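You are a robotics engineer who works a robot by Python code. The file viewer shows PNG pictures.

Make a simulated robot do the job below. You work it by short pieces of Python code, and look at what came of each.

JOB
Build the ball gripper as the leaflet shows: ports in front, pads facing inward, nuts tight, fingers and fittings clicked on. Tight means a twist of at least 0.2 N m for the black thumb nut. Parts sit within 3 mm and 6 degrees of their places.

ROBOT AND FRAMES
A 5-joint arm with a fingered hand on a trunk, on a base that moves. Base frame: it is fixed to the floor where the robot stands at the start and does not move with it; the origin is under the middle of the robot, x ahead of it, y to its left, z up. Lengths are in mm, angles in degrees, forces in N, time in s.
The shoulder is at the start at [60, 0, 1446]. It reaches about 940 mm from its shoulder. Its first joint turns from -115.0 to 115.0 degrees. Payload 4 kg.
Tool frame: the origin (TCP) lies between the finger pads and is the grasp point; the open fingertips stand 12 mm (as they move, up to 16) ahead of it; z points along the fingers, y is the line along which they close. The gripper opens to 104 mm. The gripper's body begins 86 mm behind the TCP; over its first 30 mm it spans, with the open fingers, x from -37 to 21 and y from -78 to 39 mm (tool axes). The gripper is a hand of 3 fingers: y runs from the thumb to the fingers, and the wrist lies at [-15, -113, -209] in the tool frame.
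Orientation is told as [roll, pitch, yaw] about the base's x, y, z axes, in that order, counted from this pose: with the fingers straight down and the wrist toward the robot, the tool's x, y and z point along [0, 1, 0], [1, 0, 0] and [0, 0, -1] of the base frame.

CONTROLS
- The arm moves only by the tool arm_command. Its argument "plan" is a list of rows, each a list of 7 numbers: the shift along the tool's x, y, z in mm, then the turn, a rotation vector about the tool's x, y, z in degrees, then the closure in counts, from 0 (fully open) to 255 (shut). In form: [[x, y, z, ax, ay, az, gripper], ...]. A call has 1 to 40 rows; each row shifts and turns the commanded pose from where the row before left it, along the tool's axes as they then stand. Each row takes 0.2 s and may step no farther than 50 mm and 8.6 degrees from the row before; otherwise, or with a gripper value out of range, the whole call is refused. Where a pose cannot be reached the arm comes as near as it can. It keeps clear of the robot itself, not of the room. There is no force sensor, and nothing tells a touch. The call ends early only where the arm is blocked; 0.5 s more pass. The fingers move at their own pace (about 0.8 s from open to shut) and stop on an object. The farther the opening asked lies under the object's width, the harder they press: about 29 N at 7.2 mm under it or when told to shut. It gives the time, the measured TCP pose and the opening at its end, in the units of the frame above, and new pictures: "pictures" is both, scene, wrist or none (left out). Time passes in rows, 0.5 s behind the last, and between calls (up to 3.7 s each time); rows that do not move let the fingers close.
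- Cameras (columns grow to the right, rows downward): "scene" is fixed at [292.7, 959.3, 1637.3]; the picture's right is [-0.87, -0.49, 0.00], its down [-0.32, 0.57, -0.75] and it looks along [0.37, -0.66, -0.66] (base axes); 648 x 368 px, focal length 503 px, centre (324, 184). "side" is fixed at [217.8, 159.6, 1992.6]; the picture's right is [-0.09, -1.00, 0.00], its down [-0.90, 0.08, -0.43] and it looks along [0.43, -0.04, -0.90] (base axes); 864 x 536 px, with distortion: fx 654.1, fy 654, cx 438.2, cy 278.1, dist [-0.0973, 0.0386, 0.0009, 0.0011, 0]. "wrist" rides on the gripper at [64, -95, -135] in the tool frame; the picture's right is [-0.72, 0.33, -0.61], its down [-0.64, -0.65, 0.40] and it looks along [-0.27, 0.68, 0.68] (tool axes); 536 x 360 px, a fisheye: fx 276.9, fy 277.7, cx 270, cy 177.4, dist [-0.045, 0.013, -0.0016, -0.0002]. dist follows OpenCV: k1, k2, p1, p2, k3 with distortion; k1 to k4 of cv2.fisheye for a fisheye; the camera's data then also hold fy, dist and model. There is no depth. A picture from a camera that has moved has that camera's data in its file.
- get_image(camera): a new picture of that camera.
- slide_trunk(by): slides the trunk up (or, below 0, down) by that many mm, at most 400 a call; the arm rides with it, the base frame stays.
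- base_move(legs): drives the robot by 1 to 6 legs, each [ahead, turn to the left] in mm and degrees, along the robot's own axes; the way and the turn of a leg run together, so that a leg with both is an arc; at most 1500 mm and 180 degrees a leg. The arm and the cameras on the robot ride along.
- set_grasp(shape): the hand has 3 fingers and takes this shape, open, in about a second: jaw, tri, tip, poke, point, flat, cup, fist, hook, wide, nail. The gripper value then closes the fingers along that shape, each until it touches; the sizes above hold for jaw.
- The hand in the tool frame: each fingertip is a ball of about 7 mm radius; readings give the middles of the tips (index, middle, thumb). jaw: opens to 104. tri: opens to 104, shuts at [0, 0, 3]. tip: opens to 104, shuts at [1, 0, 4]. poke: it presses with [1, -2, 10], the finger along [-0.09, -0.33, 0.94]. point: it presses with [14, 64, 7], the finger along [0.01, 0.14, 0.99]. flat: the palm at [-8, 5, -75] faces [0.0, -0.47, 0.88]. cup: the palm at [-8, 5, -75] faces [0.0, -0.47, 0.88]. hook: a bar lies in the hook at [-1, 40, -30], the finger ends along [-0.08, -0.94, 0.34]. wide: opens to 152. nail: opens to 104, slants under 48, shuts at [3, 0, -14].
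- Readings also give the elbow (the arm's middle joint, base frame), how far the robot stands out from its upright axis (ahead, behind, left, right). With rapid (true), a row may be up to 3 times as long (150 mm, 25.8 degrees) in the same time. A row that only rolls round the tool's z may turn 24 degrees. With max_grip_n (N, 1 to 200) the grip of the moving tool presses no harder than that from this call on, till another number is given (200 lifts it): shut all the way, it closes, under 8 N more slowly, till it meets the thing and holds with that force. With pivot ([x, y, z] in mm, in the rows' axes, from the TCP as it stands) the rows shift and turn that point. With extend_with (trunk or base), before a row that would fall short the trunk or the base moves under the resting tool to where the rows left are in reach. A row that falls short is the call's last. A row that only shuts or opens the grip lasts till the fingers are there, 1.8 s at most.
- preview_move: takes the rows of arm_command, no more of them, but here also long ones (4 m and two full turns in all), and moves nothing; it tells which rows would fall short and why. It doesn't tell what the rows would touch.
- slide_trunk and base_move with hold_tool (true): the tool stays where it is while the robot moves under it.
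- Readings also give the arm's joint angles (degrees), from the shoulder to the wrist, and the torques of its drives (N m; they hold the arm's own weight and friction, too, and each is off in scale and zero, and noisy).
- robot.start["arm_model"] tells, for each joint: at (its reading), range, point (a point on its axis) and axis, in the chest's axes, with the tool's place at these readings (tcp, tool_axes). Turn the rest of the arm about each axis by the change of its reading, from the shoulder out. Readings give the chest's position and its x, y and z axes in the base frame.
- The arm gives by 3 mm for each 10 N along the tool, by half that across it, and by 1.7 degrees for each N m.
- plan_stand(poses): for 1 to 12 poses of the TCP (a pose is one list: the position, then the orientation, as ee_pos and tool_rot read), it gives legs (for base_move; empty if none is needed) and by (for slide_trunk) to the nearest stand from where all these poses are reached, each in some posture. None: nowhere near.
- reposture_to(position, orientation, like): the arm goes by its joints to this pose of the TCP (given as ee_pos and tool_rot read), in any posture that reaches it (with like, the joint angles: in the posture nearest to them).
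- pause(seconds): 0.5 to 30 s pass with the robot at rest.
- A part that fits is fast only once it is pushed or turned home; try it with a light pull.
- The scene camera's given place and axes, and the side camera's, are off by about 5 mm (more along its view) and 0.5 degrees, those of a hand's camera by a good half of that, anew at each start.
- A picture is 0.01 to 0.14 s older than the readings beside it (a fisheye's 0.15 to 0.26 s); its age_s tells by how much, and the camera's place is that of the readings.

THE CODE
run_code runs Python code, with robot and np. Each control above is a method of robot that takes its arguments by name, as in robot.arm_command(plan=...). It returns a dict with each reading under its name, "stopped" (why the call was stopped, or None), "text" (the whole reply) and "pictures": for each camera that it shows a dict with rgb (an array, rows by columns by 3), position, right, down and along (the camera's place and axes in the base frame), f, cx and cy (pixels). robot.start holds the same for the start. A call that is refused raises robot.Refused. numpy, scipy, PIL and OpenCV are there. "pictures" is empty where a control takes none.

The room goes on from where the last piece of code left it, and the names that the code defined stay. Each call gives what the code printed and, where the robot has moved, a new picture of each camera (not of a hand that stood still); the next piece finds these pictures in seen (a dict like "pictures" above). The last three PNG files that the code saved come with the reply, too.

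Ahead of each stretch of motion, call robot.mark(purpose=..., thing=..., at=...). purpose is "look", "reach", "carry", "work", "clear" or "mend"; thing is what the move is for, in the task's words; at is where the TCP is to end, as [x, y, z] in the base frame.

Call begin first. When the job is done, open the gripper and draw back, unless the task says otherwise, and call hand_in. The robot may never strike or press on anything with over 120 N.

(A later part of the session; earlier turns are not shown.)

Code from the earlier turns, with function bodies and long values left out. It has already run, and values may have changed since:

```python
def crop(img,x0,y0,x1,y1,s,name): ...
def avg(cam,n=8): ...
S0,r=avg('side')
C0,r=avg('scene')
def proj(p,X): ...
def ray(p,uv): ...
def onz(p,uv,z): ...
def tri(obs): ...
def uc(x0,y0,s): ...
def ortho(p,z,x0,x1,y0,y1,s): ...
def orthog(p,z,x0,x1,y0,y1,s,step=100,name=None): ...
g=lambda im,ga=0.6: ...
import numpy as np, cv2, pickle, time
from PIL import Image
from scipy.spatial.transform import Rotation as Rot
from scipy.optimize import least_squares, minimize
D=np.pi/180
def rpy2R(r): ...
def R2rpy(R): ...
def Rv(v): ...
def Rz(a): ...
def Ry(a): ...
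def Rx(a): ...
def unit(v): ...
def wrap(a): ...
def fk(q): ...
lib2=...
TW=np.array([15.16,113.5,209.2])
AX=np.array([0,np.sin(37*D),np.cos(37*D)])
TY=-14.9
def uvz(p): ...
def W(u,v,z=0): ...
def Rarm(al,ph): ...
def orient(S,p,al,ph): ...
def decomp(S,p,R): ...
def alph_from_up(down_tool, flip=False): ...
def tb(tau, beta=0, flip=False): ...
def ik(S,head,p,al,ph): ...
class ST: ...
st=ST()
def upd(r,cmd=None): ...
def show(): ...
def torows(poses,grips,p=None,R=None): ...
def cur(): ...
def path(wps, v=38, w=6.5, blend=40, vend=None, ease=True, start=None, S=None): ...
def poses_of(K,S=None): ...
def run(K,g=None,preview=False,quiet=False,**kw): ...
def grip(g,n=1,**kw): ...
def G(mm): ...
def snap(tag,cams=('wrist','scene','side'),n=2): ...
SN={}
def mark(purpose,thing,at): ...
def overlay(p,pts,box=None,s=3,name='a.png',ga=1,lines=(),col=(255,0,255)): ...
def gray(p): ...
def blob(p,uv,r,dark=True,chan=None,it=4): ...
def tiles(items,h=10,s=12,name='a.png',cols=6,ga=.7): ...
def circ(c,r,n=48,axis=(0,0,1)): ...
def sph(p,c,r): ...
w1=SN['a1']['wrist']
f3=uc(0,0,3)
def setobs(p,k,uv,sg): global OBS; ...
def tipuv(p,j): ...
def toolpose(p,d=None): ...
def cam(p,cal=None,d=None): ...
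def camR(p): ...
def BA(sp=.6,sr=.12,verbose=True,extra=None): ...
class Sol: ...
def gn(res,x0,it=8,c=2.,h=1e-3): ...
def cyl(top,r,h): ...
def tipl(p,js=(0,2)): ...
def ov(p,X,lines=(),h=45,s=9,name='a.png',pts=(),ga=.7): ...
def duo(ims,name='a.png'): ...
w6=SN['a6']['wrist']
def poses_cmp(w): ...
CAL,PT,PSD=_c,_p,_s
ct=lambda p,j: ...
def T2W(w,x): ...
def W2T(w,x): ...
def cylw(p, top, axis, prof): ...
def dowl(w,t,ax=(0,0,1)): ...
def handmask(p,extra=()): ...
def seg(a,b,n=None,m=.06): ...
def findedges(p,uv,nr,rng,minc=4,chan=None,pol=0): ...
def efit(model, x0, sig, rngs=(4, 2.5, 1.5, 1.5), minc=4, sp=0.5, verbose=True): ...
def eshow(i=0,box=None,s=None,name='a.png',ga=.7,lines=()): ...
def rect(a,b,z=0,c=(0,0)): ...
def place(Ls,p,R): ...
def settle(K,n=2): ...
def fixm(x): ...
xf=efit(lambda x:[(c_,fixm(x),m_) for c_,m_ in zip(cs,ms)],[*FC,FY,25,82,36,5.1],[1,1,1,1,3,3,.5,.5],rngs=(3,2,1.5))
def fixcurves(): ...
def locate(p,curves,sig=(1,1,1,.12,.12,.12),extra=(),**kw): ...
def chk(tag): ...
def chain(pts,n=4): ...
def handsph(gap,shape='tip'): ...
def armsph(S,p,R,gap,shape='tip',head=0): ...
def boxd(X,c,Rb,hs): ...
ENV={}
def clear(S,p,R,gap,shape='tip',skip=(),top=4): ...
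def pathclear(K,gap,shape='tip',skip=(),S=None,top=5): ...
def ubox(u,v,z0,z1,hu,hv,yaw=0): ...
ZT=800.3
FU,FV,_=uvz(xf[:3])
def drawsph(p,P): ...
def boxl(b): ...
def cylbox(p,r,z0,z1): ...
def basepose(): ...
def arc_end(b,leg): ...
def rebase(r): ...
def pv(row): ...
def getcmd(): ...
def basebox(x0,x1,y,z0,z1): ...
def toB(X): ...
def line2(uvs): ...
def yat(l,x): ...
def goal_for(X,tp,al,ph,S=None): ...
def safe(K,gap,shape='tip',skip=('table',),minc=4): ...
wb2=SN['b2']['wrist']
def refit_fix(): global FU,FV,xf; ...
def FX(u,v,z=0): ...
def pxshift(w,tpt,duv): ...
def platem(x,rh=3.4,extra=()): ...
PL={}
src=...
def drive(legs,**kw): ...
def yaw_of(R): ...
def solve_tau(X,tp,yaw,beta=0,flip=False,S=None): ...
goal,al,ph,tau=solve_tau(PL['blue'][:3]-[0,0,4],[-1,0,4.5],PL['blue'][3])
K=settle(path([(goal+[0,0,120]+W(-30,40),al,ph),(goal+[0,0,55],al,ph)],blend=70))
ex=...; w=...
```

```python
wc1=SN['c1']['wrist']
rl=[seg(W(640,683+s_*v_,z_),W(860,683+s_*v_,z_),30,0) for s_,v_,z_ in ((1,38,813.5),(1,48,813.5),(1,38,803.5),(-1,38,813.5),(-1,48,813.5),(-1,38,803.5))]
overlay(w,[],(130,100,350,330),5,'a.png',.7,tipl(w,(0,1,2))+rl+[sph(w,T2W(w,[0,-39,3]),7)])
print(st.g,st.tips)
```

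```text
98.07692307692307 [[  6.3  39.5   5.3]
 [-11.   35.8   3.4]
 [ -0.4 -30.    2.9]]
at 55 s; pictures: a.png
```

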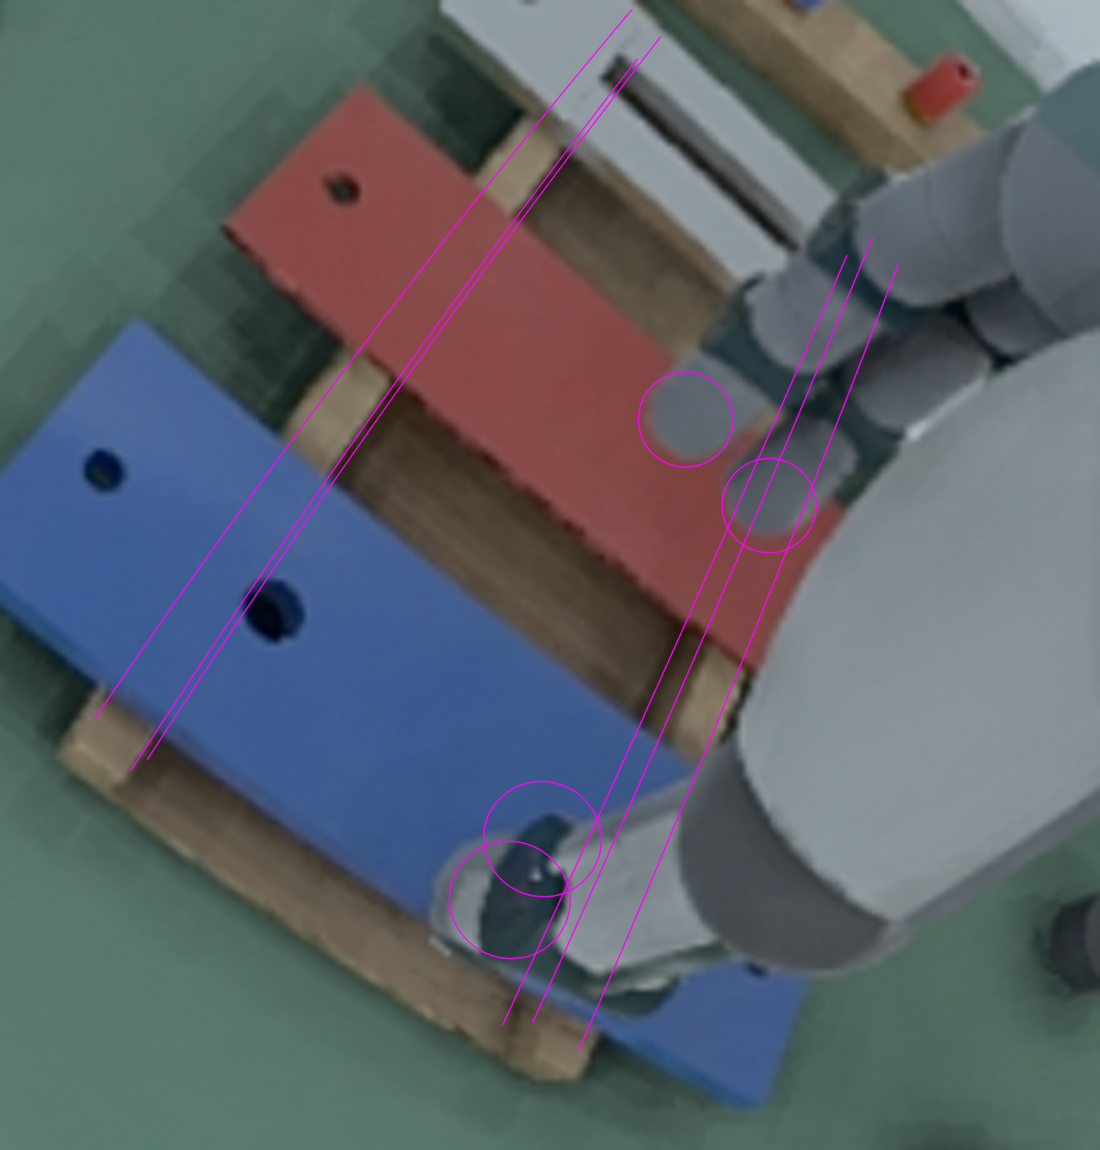

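```python
PL['blue']=np.array([822.5,487.6,821.5,-14.9])
goal,al,ph,tau=solve_tau(PL['blue'][:3]-[0,0,4],[-1,0,4.5],PL['blue'][3])
K=settle(path([(goal+W(.6,0,-.7),al,ph)],v=16),1)
run(K)
s=snap('c2',('wrist',),n=2); w=cam(s['wrist']); m=handmask(w)
i1=overlay(w,[],(100,80,380,350),3,None,.7,platem(PL['blue'],3.3,ex))
ok=np.abs(st.p-goal).max()<3
q=proj(w,PL['blue'][:3]+Rz(PL['blue'][3])@[0,36,0])[0]; dq=blob(s['wrist'],q,10)-q; print(dq)
if ok and np.abs(dq).max()<3.5:
    grip(255,max_grip_n=25)
    s=snap('c3',('wrist',),n=2); w=cam(s['wrist'])
    duo([i1,overlay(w,[],(100,80,380,350),3,None,.7,platem(PL['blue'],3.3,ex))])
else: duo([i1])
```

```text
t 56.5 stop=None p [825.2 487.8 819. ] uvz [672.02 683.58 819.  ] err(uvz) [ 1.96 -0.06 -2.31] erot [-0.14 -0.    0.1 ] gap 64.6
   al,ph,psi,off [ 37.     0.92 -14.02  -0.07] S [ 160.35  660.29 1446.31] head 74.6 q [ 88.7  94.8  81.1 -32.9   0.8] tq [ -0.05 -17.41  -2.41  -0.72   0.01] tips [[5.7, 38.2, 3.9], [-10.6, 38.7, 4.1], [0.3, -41.1, 3.0]]
[-1.13  3.31]
at 57 s; pictures: scene, wrist, side, a.png
```

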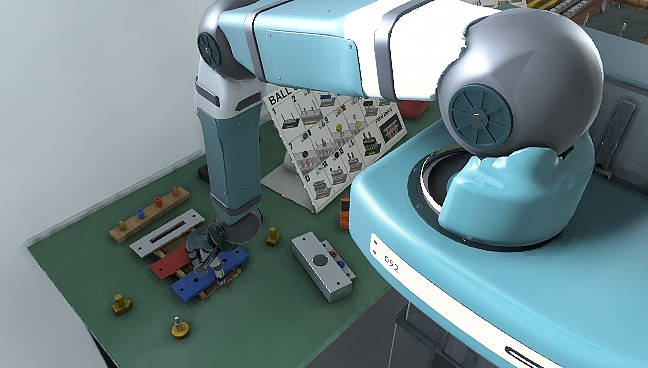

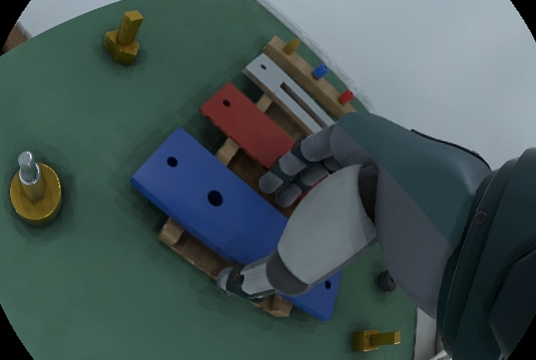

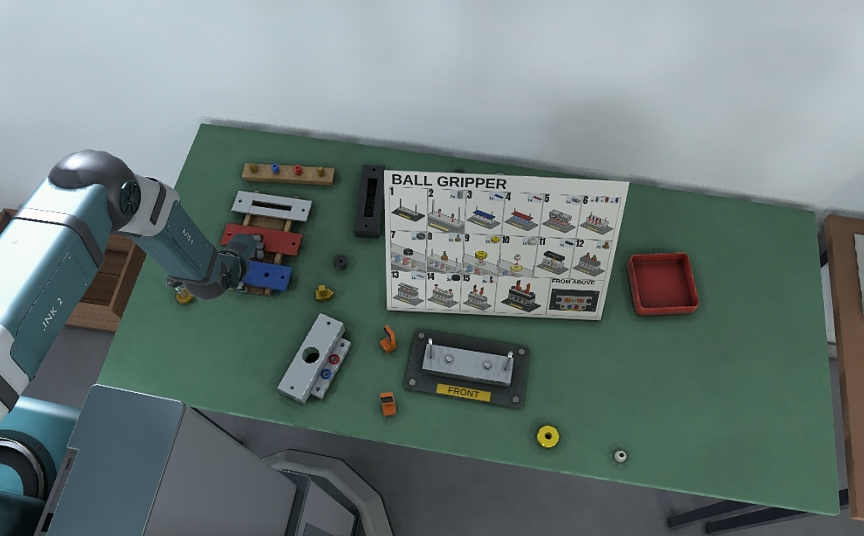

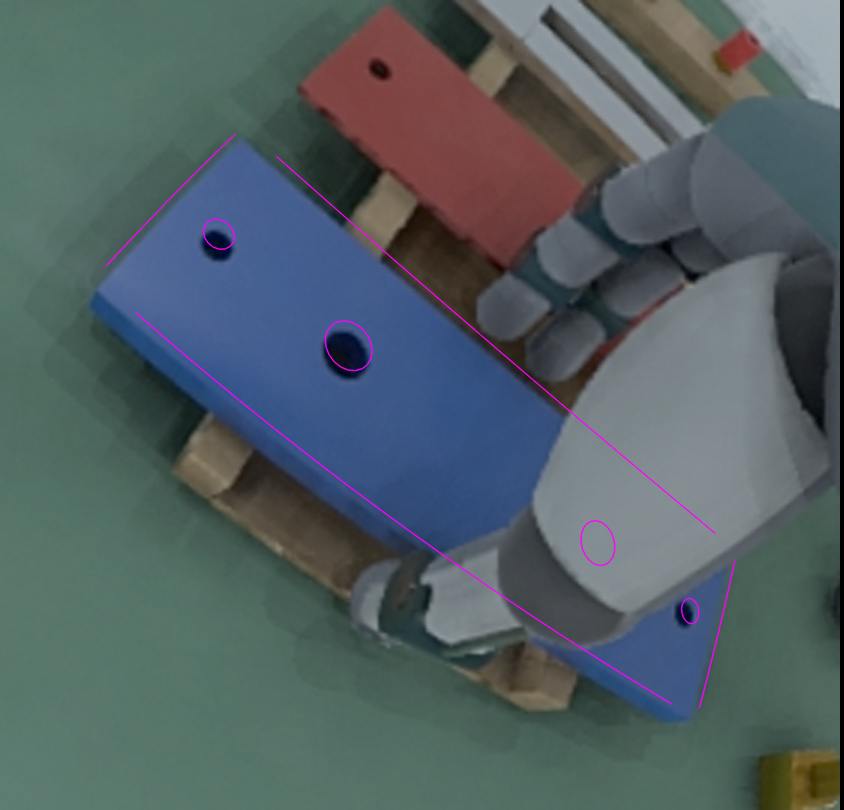

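```python
def boxedges(p,c,Rb,hs,sil=True,top=False,n=None):
    # edges of a box (centre c) that the camera p sees: outline only, or the top's edges too
    o=(np.array(p['position'])-c)@Rb; hs=np.array(hs,float); L=[]
    vis=lambda ax_,sg:sg*o[ax_]>hs[ax_]
    for a in range(3):
        b_,c_=[i for i in range(3) if i!=a]
        for sb in(-1,1):
            for sc in(-1,1):
                v1,v2=vis(b_,sb),vis(c_,sc)
                if (v1!=v2) or (v1 and v2 and (not sil or (top and c_==2))):
                    if a==2 and hs[2]<6: continue
                    A=np.zeros(3);A[b_]=sb*hs[b_];A[c_]=sc*hs[c_];B=A.copy();A[a]=-hs[a];B[a]=hs[a]
                    L.append(seg(A,B,m=.04 if a==1 else .1))
    return L
def plateL(p,pos,R,th,hw=25.1,hl=82.2,holes=((70,3.25),(-70,3.25)),top=False):
    # pos: middle of the top face. local edge set is chosen at this pose
    L=[l-[0,0,th/2] for l in boxedges(p,pos-R@[0,0,th/2],R,[hw,hl,th/2],top=top)]
    return L+[circ([0,v,0],r,int(10+2*r)) for v,r in holes]
BH=((70,3.25),(-70,3.25),(36,5.25),(-36,5.25))
wc2=SN['c2']['wrist']
# joint fit: plates and both wrist poses, with the fixed cameras
cS=cam(S0); cC=cam(C0); m1=handmask(wc1); m2=handmask(wc2); mb=handmask(wb2)
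TH=dict(blue=8,red=2,cov=6)
views=[(wc1,m1),(wc2,m2),(wb2,mb),(S0,None),(C0,None)]
loc={(i,k):plateL(cam(p),PL[k][:3],Rz(PL[k][3]),TH[k],holes=BH if k=='blue' else BH[:2]) for i,(p,_) in enumerate(views) for k in PL}
def model(x):
    out=[]
    for i,(p,m_) in enumerate(views):
        q=cam(p,None,x[14+6*i:20+6*i]) if i<3 else (cS if i==3 else cC); Ls=[]
        for j,k in enumerate(('blue','red','cov')):
            Ls+=place([l*[x[12],x[13],1] if len(l)>0 and not np.allclose(l[0],l[-1]) else l for l in loc[i,k]],x[4*j:4*j+3],Rz(x[4*j+3]))
        out.append((q,Ls,m_))
    return out
x=efit(model,np.r_[PL['blue'],PL['red'],PL['cov'],1,1,np.zeros(18)],[1,1,1,.5]*3+[.02,.01]+[1.2,1.2,1.2,.12,.12,.12]*3,rngs=(4,2.5,1.5,1.5),verbose=False)
print(x[:12].reshape(3,4),x[12]*25.1,x[13]*82.2,'\n',x[14:].reshape(3,6),efit.sd[:4],efit.sd[20:26])
duo([eshow(1,name=None,s=3),eshow(0,name=None,s=3)])
```

```text
[[822.47 488.11 821.92 -14.77]
 [899.76 467.99 816.89 -14.61]
 [978.33 447.45 819.03 -14.59]] 24.836341809223384 81.78253073764795 
 [[-0.57  0.97  0.27 -0.11 -0.17 -0.02]
 [ 0.67  1.34  3.   -0.03 -0.05 -0.04]
 [-1.46 -0.03  2.49 -0.07 -0.02 -0.12]] [0.12 0.08 0.17 0.05] [0.15 0.1  0.2  0.07 0.06 0.05]
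at 57 s; pictures: a.png
```

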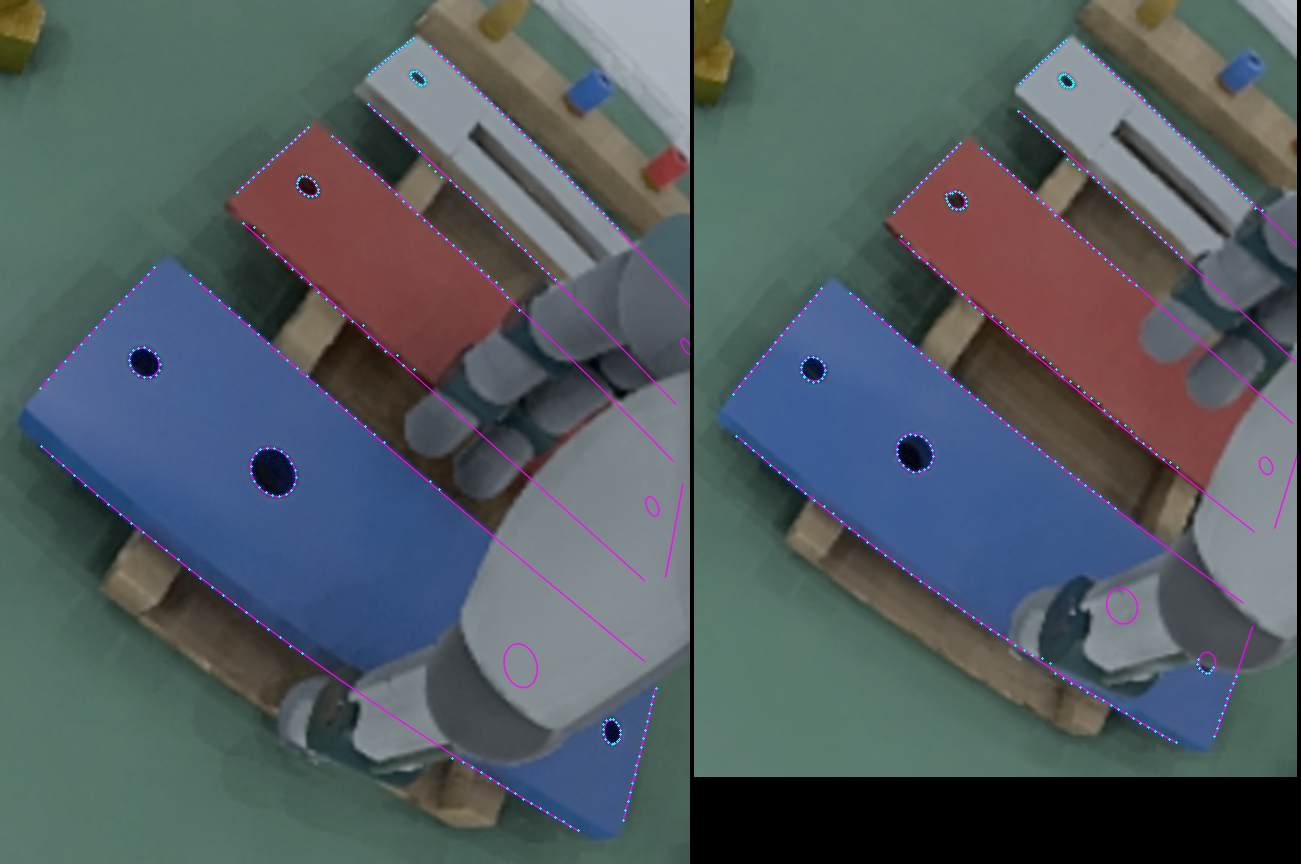

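```python
for j,k in enumerate(('blue','red','cov')): PL[k]=x[4*j:4*j+4].copy()
wc1['d']=x[14:20].copy(); wc2['d']=x[20:26].copy()
grip(255,max_grip_n=25)
s=snap('c3',('wrist',),n=3); wc3=s['wrist']
Lrc=sum([place(loc[1,k],PL[k][:3],Rz(PL[k][3])) for k in ('red','cov')],[])
w=locate(wc3,Lrc,sig=(1.5,1.5,1.5,.1,.1,.1))
def fit_held(w,pos,R,Lfun,sig=(2,2,1,1.5,1.5,2),extra=(),rngs=(4,2.5,1.5,1.5),**kw):
    Ll=Lfun(w,pos,R); m=handmask(w,extra)
    x=efit(lambda x:[(w,place(Ll,pos+x[:3],Rv(x[3:]*D)@R),m)],np.zeros(6),sig,rngs=rngs,**kw)
    return pos+x[:3],Rv(x[3:]*D)@R
blueL=lambda w,pos,R:plateL(w,pos,R,8,hw=24.9,hl=81.9,holes=BH)
pos,Rp=fit_held(w,PL['blue'][:3]+W(2,0),Rz(PL['blue'][3]),blueL,rngs=(6,3,1.5,1.5))
print('in tool',W2T(w,pos),'rot',Rot.from_matrix(Rz(-TY)@Rp).as_rotvec()/D,'tool',w['tp'],w['tp']-st.cp)
eshow(0,s=4);
```

```text
t 57.8 stop=None p [824.9 487.9 819.2] uvz [671.71 683.6  819.2 ] err(uvz) [ 1.64 -0.04 -2.11] erot [-0.14 -0.    0.1 ] gap 45.1
   al,ph,psi,off [ 37.     0.92 -14.03  -0.07] S [ 160.23  660.36 1446.3 ] head 74.6 q [ 88.7  94.8  81.1 -32.9   0.8] tq [ -0.31 -17.19  -2.55  -0.78   0.06] tips [[6.1, 26.1, 4.0], [-11.6, 27.1, 3.4], [0.4, -34.8, 2.7]]
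efit [-1.28  1.8   3.    0.15  0.   -0.12] sd [0.54 0.19 0.54 0.09 0.09 0.08] n 186 med|e| 0.13
efit [-4.58  1.39  1.65  0.18 -0.28 -0.23] sd [0.11 0.06 0.17 0.19 0.27 0.09] n 146 med|e| 0.08
in tool [-1.64 -3.5  -1.38] rot [ 0.24 -0.22 -0.1 ] tool [823.62 489.7  822.2 ] [0.3  1.33 0.89]
at 58 s; pictures: scene, wrist, side, a.png
```

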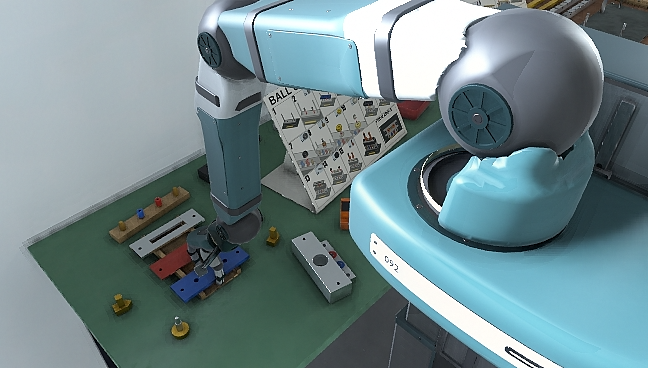

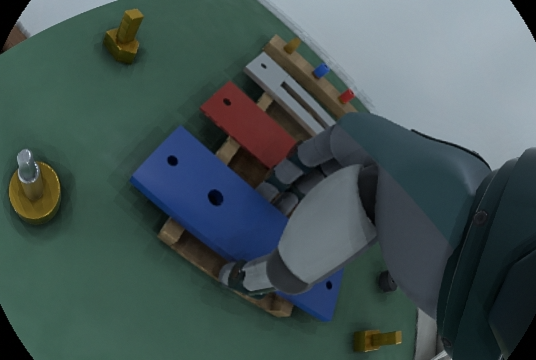

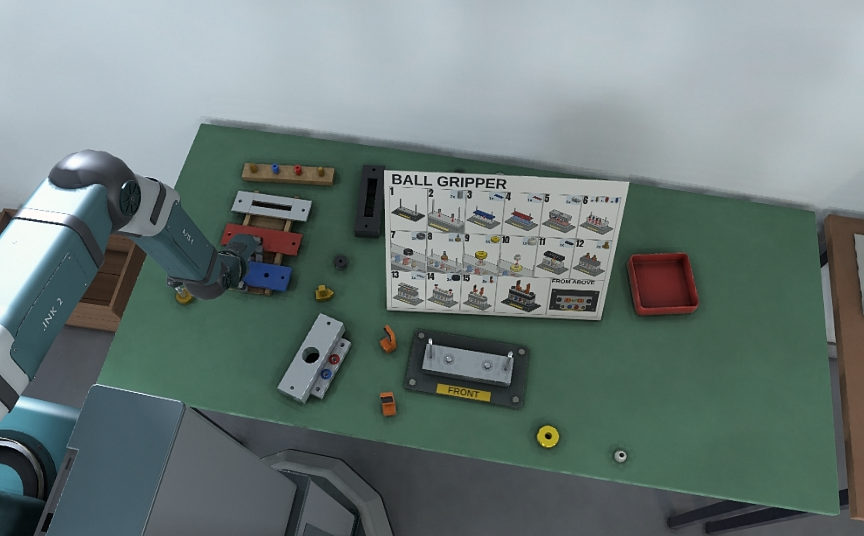

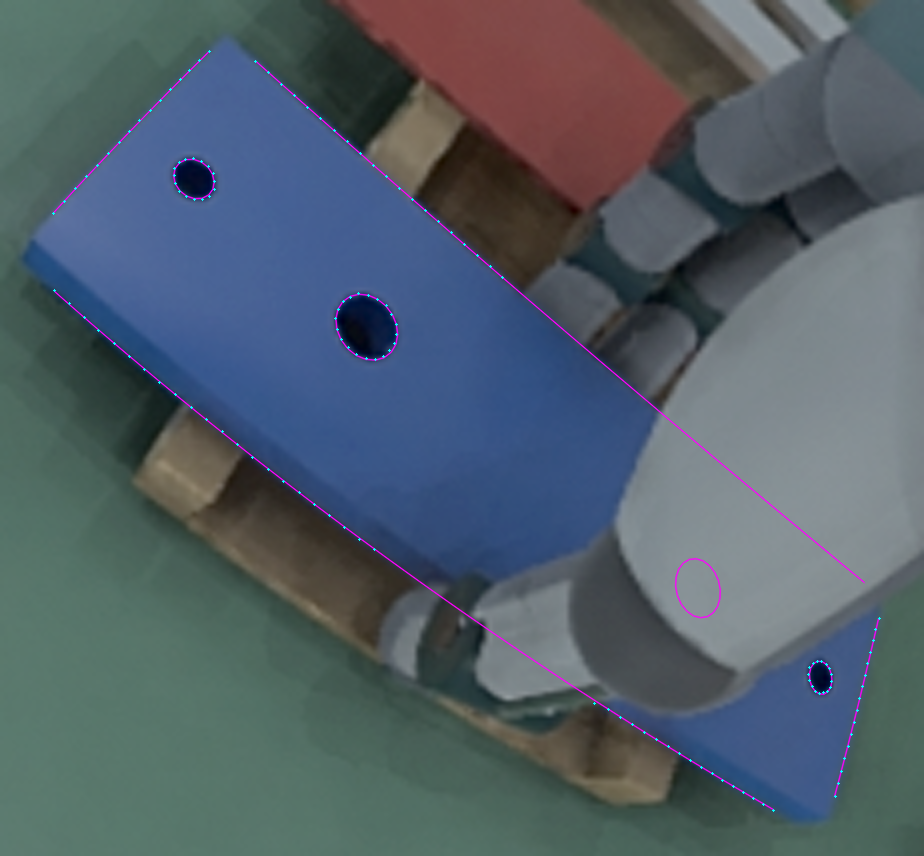

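```python
xf[4:8]=[25.0,82.0,36.0,5.15]
def held_from(w,pos,Rp): return (W2T(w,pos),w['tR'].T@Rp)
def solve_place(held,pos,Rp,S=None,wt=(1,1,8),x0=None,bias=np.eye(3)):
    S=st.S if S is None else S
    if x0 is None: x0=alph_from_up(held[1]@Rp.T@[0,0,-1.])
    def f(x):
        gl=goal_for(pos,held[0],x[0],x[1],S); R=bias@orient(S,gl,x[0],x[1])[0]
        return Rot.from_matrix(Rp.T@R@held[1]).as_rotvec()/D*wt
    s_=least_squares(f,x0); return goal_for(pos,held[0],*s_.x,S),s_.x[0],s_.x[1],s_.fun/wt
def travel_for(held,pos,Rp,flip=False):
    Rt=Rp@held[1].T; w_=pos-Rt@held[0]-Rt@TW; a=Rt@AX; n=unit([-a[1],a[0]]); h=np.array([np.cos(st.head*D),np.sin(st.head*D)])
    return ((w_-st.S)[:2]@n)/(h@n)
held=held_from(w,pos,Rp); RF=Rz(xf[3])
tr=travel_for(held,FX(0,0,125),RF); print('travel',tr)
S2=st.S+tr*np.array([np.cos(st.head*D),np.sin(st.head*D),0])
gl,al2,ph2,e=solve_place(held,FX(0,0,135),RF,S2); print(uvz(gl),al2,ph2,e,uvz(S2))
pre=gl-(S2-st.S)
mark('carry','blue plate',FX(0,0,8))
K=path([(st.cp+[0,0,75],al,ph),(pre,al2,ph2)],blend=50,v=32)
if safe(K,50,'jaw'):
    run(K)
    drive([[tr*1.008,0]])
    print(solve_place(held,FX(0,0,135),RF))
    s=snap('c4',n=3)
```

```text
travel -458.05277483810397
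[556.   222.51 966.7 ] 36.73846272180826 0.6764450870222517 [-0. -0. -0.] [ 156.07  202.33 1446.3 ]
clear [(93.2, 'pist', 'thumb', 0), (122.6, 'sl2', 'middle', 0), (131.2, 'sl1', 'index', 0), (144.0, 'nut1', 'middle', 0)] reach 564 n 8 OK (array([ 89.,  69.,  84., -50.,   1.]), array([ 89.,  92., 124., -34.,   1.]))
t 59.8 stop=None p [715.  515.2 967.7] uvz [558.48 681.73 967.7 ] err(uvz) [-1.67  1.18  1.  ] erot [ 0.1  -0.36 -0.02] gap 38.7
   al,ph,psi,off [ 37.1    0.9  -14.05  -0.05] S [ 160.13  660.34 1446.3 ] head 74.6 q [ 88.7  69.4 124.1 -50.7   0.9] tq [ -0.47 -15.31  -0.65  -0.77   0.07] tips [[5.7, 25.1, 5.2], [-10.5, 26.4, 3.9], [0.0, -33.2, 2.3]]
t 62.7 stop=None p [593.   73.1 967.3] uvz [554.26 223.12 967.3 ] err(uvz) [ 1.69 -0.31 -1.11] erot [-0.03  0.09 -0.03] gap 38.5
   al,ph,psi,off [ 36.9    0.96 -14.37  -0.1 ] S [ 156.31  204.11 1445.56] head 74.2 q [ 88.7  69.4 124.2 -50.6   0.9] tq [  0.12 -15.47  -0.28  -0.82   0.01] tips [[5.7, 25.1, 5.2], [-10.5, 26.4, 3.9], [0.6, -32.8, 3.1]]
base [155.06 144.12  89.09] cmd off [ 37.     0.98 -14.34  -0.08]
(array([594.52,  72.06, 966.7 ]), np.float64(36.737955806877686), np.float64(0.3921034475854341), array([-0.17, -0.  , -0.  ]))
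at 63 s; pictures: scene, wrist, side
```

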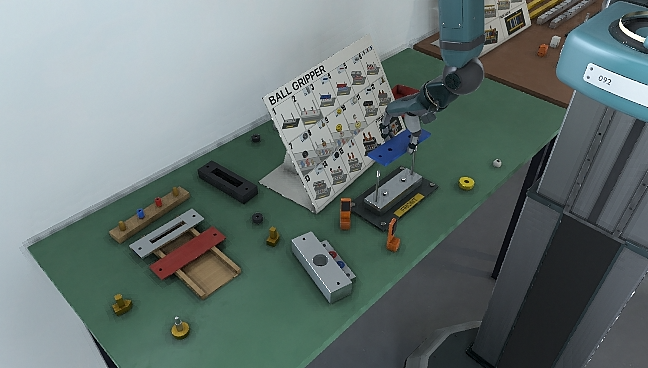

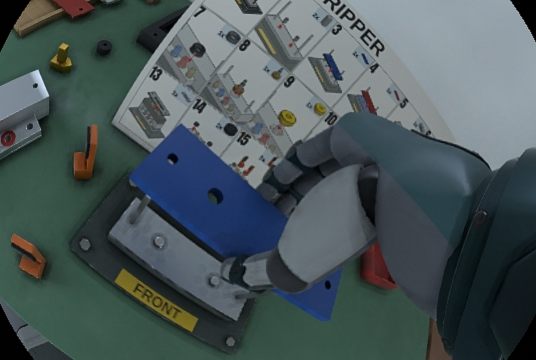

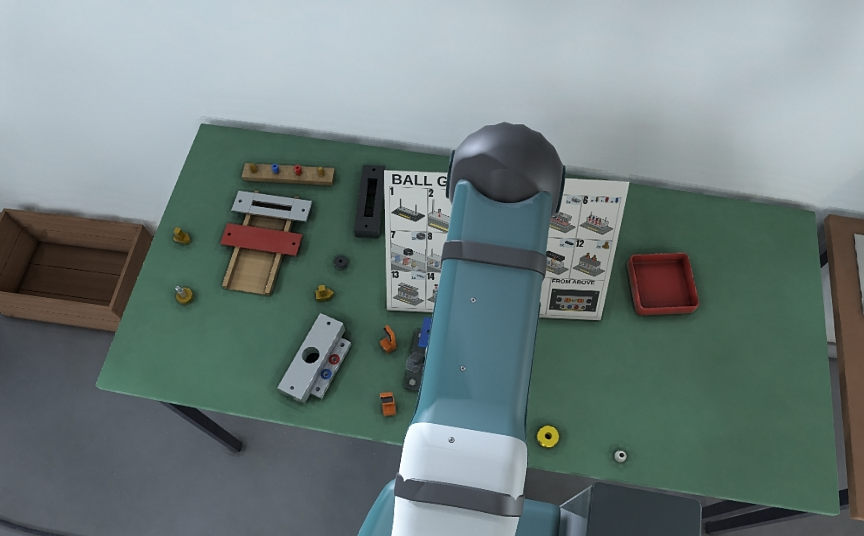

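```python
w=cam(SN['a7']['wrist'])
def toF(X): return (np.array(X)-xf[:3])@Rz(xf[3])
for z in (-26,-24,-22):
    print(z,[toF(onz(cam(w1),f3(*u),xf[2]+z))[:2].round(1) for u in ((160,457),(196,430),(363,638),(331,672))],[toF(onz(cam(w6),f3(*u),xf[2]+z))[:2].round(1) for u in ((430,802),(482,770))])
print([toF(PT[k]) for k in ('boltFL','boltFR','boltBL','boltBR')])
def studL(p,z0=4,z1=72,sides=(1,-1)):
    L=[]
    for sg in sides:
        a=FX(0,70*sg,z0); b=FX(0,70*sg,z1); n=unit(np.cross(b-a,a-p['position']))
        L+=[seg(a+3*n,b+3*n,m=0),seg(a-3*n,b-3*n,m=0)]
    return L
VW=[SN[t]['wrist'] for t in ('a7','a8','a11','b3','b5','b1','a1')]
def blockL(holes=False): return rect(25,82)+([circ([0,s_*36,0],5.15,24) for s_ in (1,-1)] if holes else [])
def labelL(y): return rect(y[2],y[3],y[4],(y[0],y[1]))
Ms=[handmask(p) for p in VW]; SL=[studL(cam(p)) for p in VW]
def model(x):
    out=[]
    for i,p in enumerate(VW):
        hs=[circ([0,s_*36,0],5.15,24) for s_ in ((1,-1) if p['tag'] in('a7','a1') else ((-1,) if p['tag'] in ('a8','a11','b1') else ()))]
        L=[l*[x[5]/25,x[6]/82,1] for l in rect(25,82)]+hs+[l*[x[2]/11,x[3]/50,1]+[x[0],x[1],x[4]] for l in rect(11,50)]
        out.append((cam(p,None,d0[i]+x[7+6*i:13+6*i]),place(L,xf[:3],Rz(xf[3]))+SL[i],Ms[i]))
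    return out
d0=[p['d'].copy() for p in VW]
x=efit(model,np.r_[-45,0,11,50,-24,25,82,np.zeros(6*len(VW))],[3,3,3,3,3,.3,.3]+[1,1,1,.1,.1,.1]*len(VW),rngs=(5,3,1.5,1.5),verbose=False)
print(x[:7],efit.sd[:7]); print(x[7:].reshape(-1,6)+d0)
duo([eshow(0,name=None,s=3),eshow(3,name=None,s=3)])
```

```text
-26 [array([-57.5,  49.7]), array([-39.8,  49.9]), array([-39.7, -50. ]), array([-57. , -50.7])] [array([-57.8,  49.5]), array([-40.1,  49.8])]
-24 [array([-58. ,  48.7]), array([-40.4,  49. ]), array([-40.4, -50.3]), array([-57.6, -50.9])] [array([-58.4,  49.6]), array([-40.8,  49.8])]
-22 [array([-58.6,  47.8]), array([-41.1,  48. ]), array([-41. , -50.5]), array([-58.1, -51.2])] [array([-58.9,  49.6]), array([-41.5,  49.8])]
[array([-47.08,  97.08, -21.67]), array([-47.2 , -97.13, -21.66]), array([ 46.86,  97.39, -21.67]), array([ 46.93, -96.8 , -21.67])]
[-41.92   0.01  16.61  49.9  -24.57  25.    82.1 ] [0.09 0.08 0.03 0.09 0.23 0.03 0.05]
[[ 0.44 -0.25 -0.7   0.    0.07  0.01]
 [-0.5  -0.14 -1.25  0.    0.01 -0.01]
 [ 1.14 -0.96 -0.2  -0.07  0.07  0.07]
 [ 0.97  0.99 -0.61  0.03  0.    0.12]
 [-0.55 -0.42 -0.76  0.05  0.03  0.07]
 [-0.18 -0.95 -0.95 -0.02 -0.12  0.01]
 [ 0.18  1.59 -0.22 -0.04  0.06  0.29]]
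at 63 s; pictures: a.png
```

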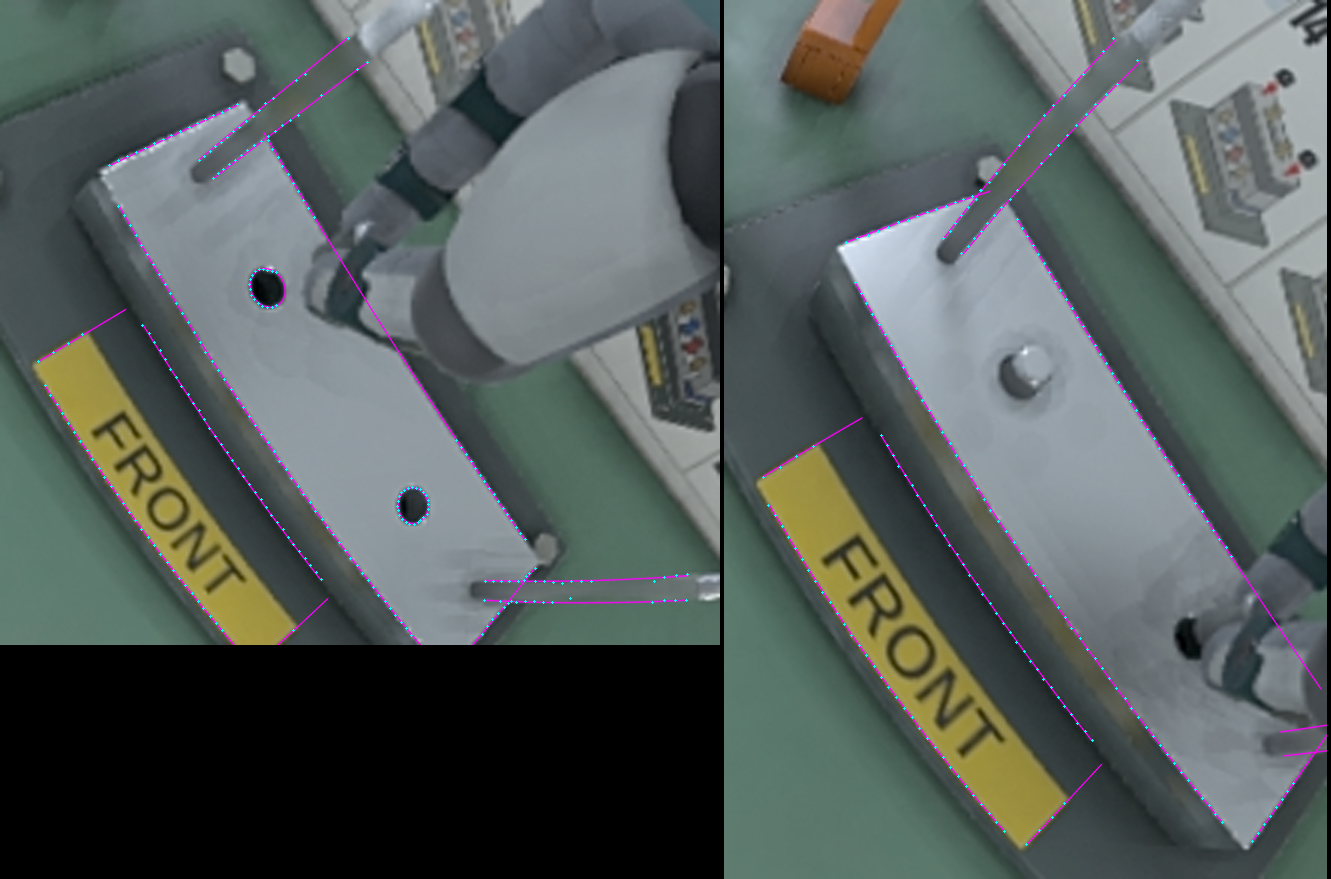

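```python
x=efit(model,np.r_[-49.3,0,8.8,50,-24,25,82,np.zeros(6*len(VW))],[1,1,1,1,2,.3,.3]+[1,1,1,.1,.1,.1]*len(VW),rngs=(3,1.5,1.5),verbose=False)
print(x[:7],efit.sd[:7]); dd=x[7:].reshape(-1,6)+d0; print(dd)
LAB=x[:5].copy(); BLK=x[5:7].copy()
xf[:3]-=dd[:6,:3].mean(0); print(xf); FU,FV,_=uvz(xf[:3])
for p,d_ in zip(VW,dd): p['d']=d_-np.r_[dd[:6,:3].mean(0),0,0,0]
def fixL(p,block=True,z0=4,z1=72,extra=()):
    L=rect(LAB[2],LAB[3],LAB[4],LAB[:2])+(rect(*BLK) if block else [])+list(extra)
    return place(L,xf[:3],Rz(xf[3]))+(studL(p,z0,z1) if z1>z0 else [])
def hull(w,pos,R,hs,c=(0,0,0),pad=3):
    V=np.vstack(boxl((pos+R@np.array(c,float),R,np.array(hs,float)+pad))); return cv2.convexHull(proj(w,V).astype(np.float32))[:,0]
def measure_plate(tag,held,Lfun,th,n=3,z0=4,block=True,stack=(),sig=(1.5,1.5,1.5,1.5,1.5,1.5),view=True,hs=None,cc=None):
    s=snap(tag,('wrist',),n=n) if tag not in SN else SN[tag]; p=s['wrist']; p.pop('d',None); w=cam(p)
    pos,Rp=fit_held(w,T2W(w,held[0]),w['tR']@held[1],Lfun,sig=sig,rngs=(3,2,1.5,1.5))
    h2=held_from(w,pos,Rp); i1=eshow(0,name=None,s=3) if view else None
    occ=hull(w,pos,Rp,hs or [25,82,th/2],cc or (0,0,-th/2))
    w=locate(p,fixL(w,block,z0,extra=stack),sig=(1.5,1.5,1.5,.1,.1,.1),extra=[occ],rngs=(4,2.5,1.5,1.5))
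    pos,Rp=T2W(w,h2[0]),w['tR']@h2[1]
    print('held',h2[0],'d',h2[0]-held[0],Rot.from_matrix(h2[1]@held[1].T).as_rotvec()/D)
    print('plate in fixture',toF(pos),'rot',Rot.from_matrix(Rz(-xf[3])@Rp).as_rotvec()/D,'holes(bottom) L',toF(pos+Rp@[0,70,-th])-[0,70,95],'R',toF(pos+Rp@[0,-70,-th])-[0,-70,95],'true-cmd',toF(w['tp'])-toF(st.cp))
    if view: duo([i1,eshow(0,name=None,s=3)])
    return w,h2,pos,Rp
w,held,pos,Rp=measure_plate('c4',held,blueL,8)
```

```text
[-49.1   -0.13   9.11  50.14 -25.68  25.    82.11] [0.08 0.07 0.02 0.07 0.2  0.03 0.05]
[[ 0.46 -0.25 -0.73 -0.01  0.03  0.  ]
 [-0.49 -0.13 -1.25  0.   -0.01 -0.02]
 [ 1.13 -0.95 -0.16 -0.06  0.07  0.07]
 [ 0.94  0.98 -0.6   0.04  0.01  0.12]
 [-0.59 -0.43 -0.75  0.06  0.03  0.07]
 [-0.14 -1.07 -1.31 -0.   -0.08 -0.01]
 [ 0.17  1.58 -0.32 -0.08 -0.01  0.31]]
[590.5   71.67 833.88 -14.86  25.    82.    36.     5.15]
efit [ 0.47  0.6   0.12  0.61 -0.28 -0.26] sd [0.11 0.06 0.18 0.19 0.28 0.1 ] n 144 med|e| 0.12
efit [-1.55  0.66  1.31 -0.06 -0.06 -0.  ] sd [0.24 0.19 0.29 0.08 0.09 0.06] n 231 med|e| 0.09
held [-0.94 -3.2  -1.49] d [ 0.71  0.3  -0.11] [-0.12  0.66  0.26]
plate in fixture [ -2.83   1.34 136.21] rot [ 0.71 -0.36 -0.68] holes(bottom) L [-1.95  1.43 34.08] R [-3.6   1.45 32.34] true-cmd [ 0.01 -0.07  0.19]
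at 63 s; pictures: a.png
```

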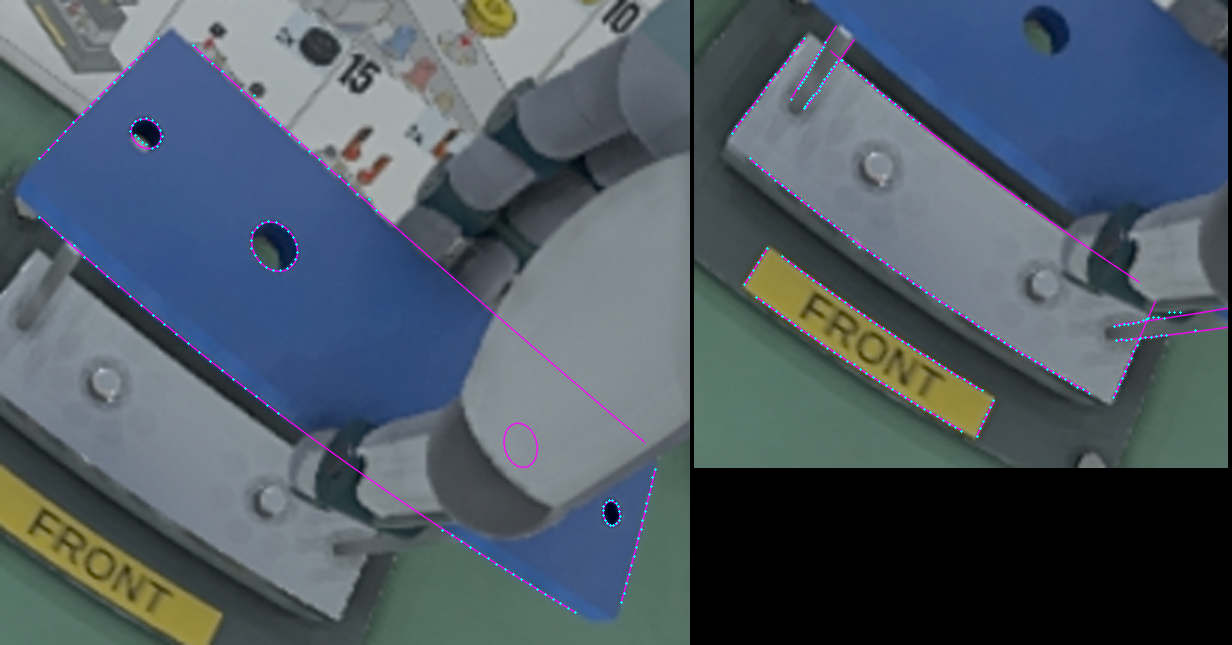

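```python
RF=Rz(xf[3])
def aim(held,pos,Rp,w,wt=(1,1,8),usebias=1.):
    B=w['tR']@st.cR.T
    gl,a,p_,e=solve_place(held,pos,Rp,wt=wt,bias=B,x0=cur()[3:])
    Rc=orient(st.S,gl,a,p_)[0]
    gl=pos-B@Rc@held[0]-usebias*(w['tp']-st.cp)
    print('aim: move',toF(gl)-toF(st.cp),'al,ph',a,p_,'rest rot',e)
    return gl,a,p_
gl,al,ph=aim(held,FX(0,0,95+8+4),RF,w)
run(settle(path([(gl,al,ph)],v=10)))
w,held,pos,Rp=measure_plate('c5',held,blueL,8)
```

```text
aim: move [  2.81  -1.31 -29.23] al,ph 36.635167641450984 -0.016851483584560907 rest rot [0.17 0.   0.  ]
t 64.1 stop=None p [593.   72.4 938.4] uvz [554.44 222.45 938.4 ] err(uvz) [-0.94  0.32 -0.78] erot [ 0.11 -0.06 -0.23] gap 38.5
   al,ph,psi,off [ 36.7    0.33 -14.37  -0.12] S [ 154.61  203.86 1446.7 ] head 74.2 q [ 88.7  74.3 119.6 -50.5   0.2] tq [ -0.41 -16.28  -0.3   -0.81   0.04] tips [[5.7, 25.1, 5.2], [-10.5, 26.4, 3.9], [0.6, -32.8, 3.1]]
efit [ 0.08  0.02 -0.01 -0.03  0.06 -0.06] sd [0.11 0.06 0.17 0.19 0.28 0.09] n 145 med|e| 0.10
efit [ 0.47  0.9   1.09 -0.01  0.02  0.01] sd [0.2  0.18 0.29 0.09 0.09 0.06] n 188 med|e| 0.07
held [-0.9  -3.13 -1.47] d [0.04 0.07 0.01] [ 0.05 -0.05  0.07]
plate in fixture [ -0.67   1.44 107.09] rot [ 0.29 -0.01 -0.23] holes(bottom) L [-0.39  1.48  4.45] R [-0.95  1.48  3.73] true-cmd [-0.72  1.32  0.31]
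at 64 s; pictures: scene, wrist, side, a.png
```

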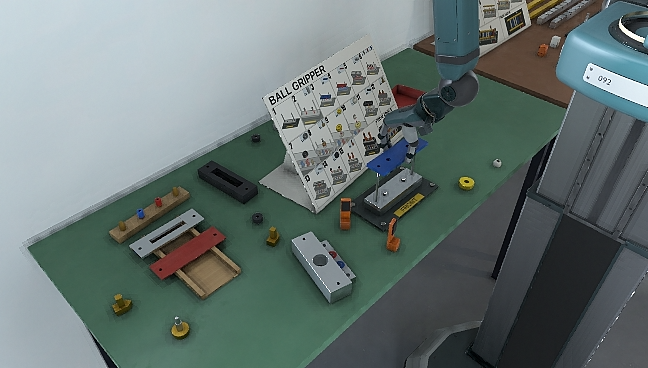

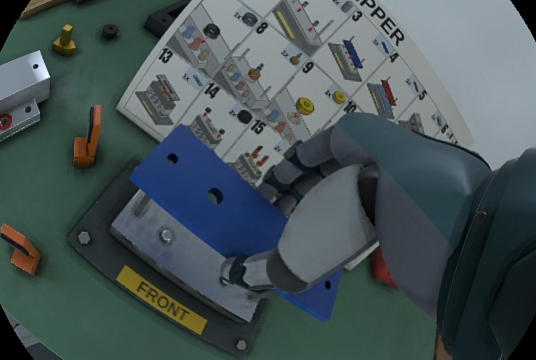

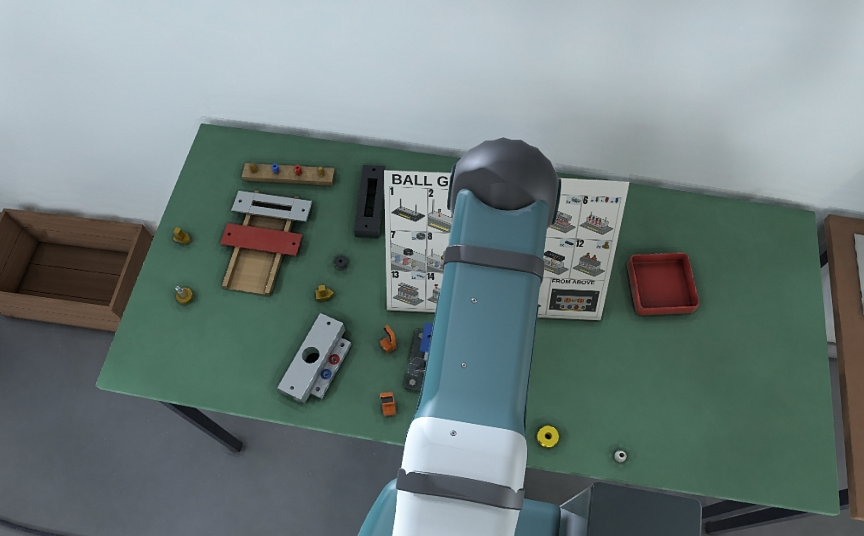

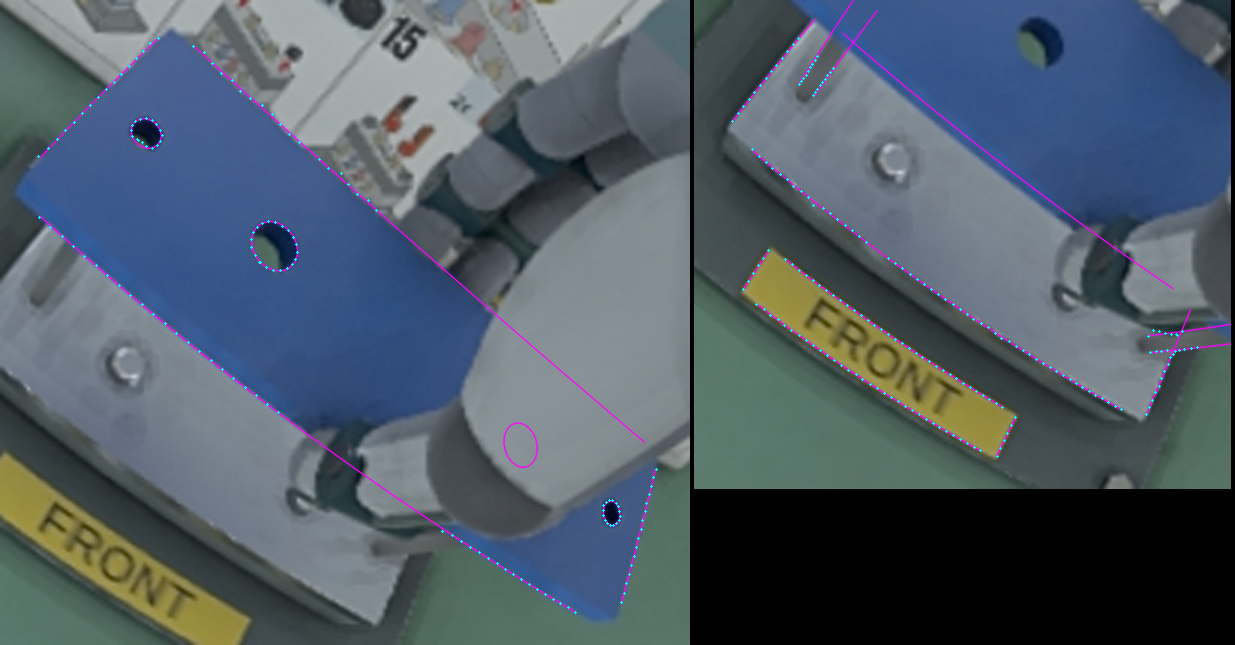

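```python
gl,al,ph=aim(held,FX(0,0,95+8+1.5),RF,w)
run(settle(path([(gl,al,ph)],v=2.5,ease=False)))
w,held,pos,Rp=measure_plate('c6',held,blueL,8,view=False)
```

```text
aim: move [ 0.67 -1.43 -2.59] al,ph 36.6226125991722 -0.258176492884633 rest rot [0.15 0.   0.  ]
t 65.2 stop=None p [594.3  70.9 935.5] uvz [556.09 221.33 935.5 ] err(uvz) [ 0.03  0.64 -1.09] erot [ 0.05  0.02 -0.07] gap 37.9
   al,ph,psi,off [ 36.6   -0.08 -14.53  -0.06] S [ 154.61  203.86 1446.7 ] head 74.2 q [ 88.9  74.8 118.9 -50.3  -0.3] tq [  0.08 -15.38  -0.93  -0.8    0.09] tips [[5.7, 25.1, 5.2], [-10.5, 26.4, 3.9], [0.1, -32.5, 2.6]]
efit [ 0.09 -0.82 -0.32  1.03 -0.28  1.13] sd [0.11 0.06 0.18 0.19 0.29 0.09] n 146 med|e| 0.12
efit [ 0.16  0.09  1.07 -0.03 -0.02 -0.03] sd [0.19 0.18 0.28 0.09 0.09 0.06] n 187 med|e| 0.08
held [-1.67 -2.83 -1.15] d [-0.77  0.3   0.32] [-0.02  1.06 -1.13]
plate in fixture [  1.19  -1.32 103.86] rot [1.14 0.04 1.06] holes(bottom) L [-0.11 -1.18  2.26] R [ 2.47 -1.13 -0.54] true-cmd [ 0.17  0.76 -0.02]
at 65 s; pictures: scene, wrist, side
```

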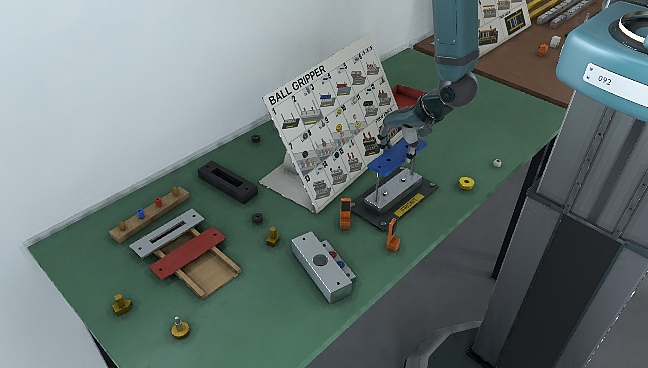

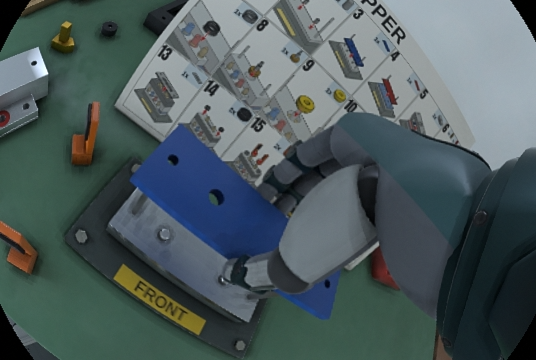

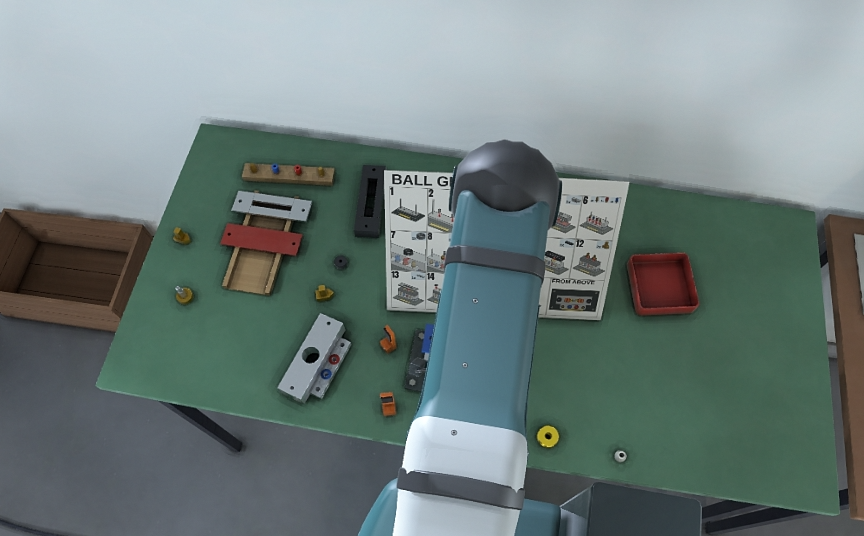

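```python
w5_=cam(SN['c5']['wrist']); w6_=cam(SN['c6']['wrist'])
rows=[]
for ww in (w5_,w6_):
    rows.append(np.hstack([overlay(ww,[],b_,sc,None,.7) for b_,sc in (((158,145,188,175),14),((313,270,343,300),14),((205,165,310,270),4))]))
Image.fromarray(np.vstack(rows)).save('a.png')
sc=snap('c6s',('scene',),n=4)['scene']; c=cam(sc)
L=[l for sg in (1,-1) for l in cylw(c,FX(0,70*sg,95),[0,0,-1],[(0,2),(1,3),(19,3)])]
duo([ov(c,FX(0,0,95),[],h=40,s=10,name=None),ov(c,FX(0,0,95),L+place(blueL(c,pos,Rp),pos,Rp),h=40,s=10,name=None)],'b.png')
```

```text
at 65 s; pictures: a.png, b.png
```

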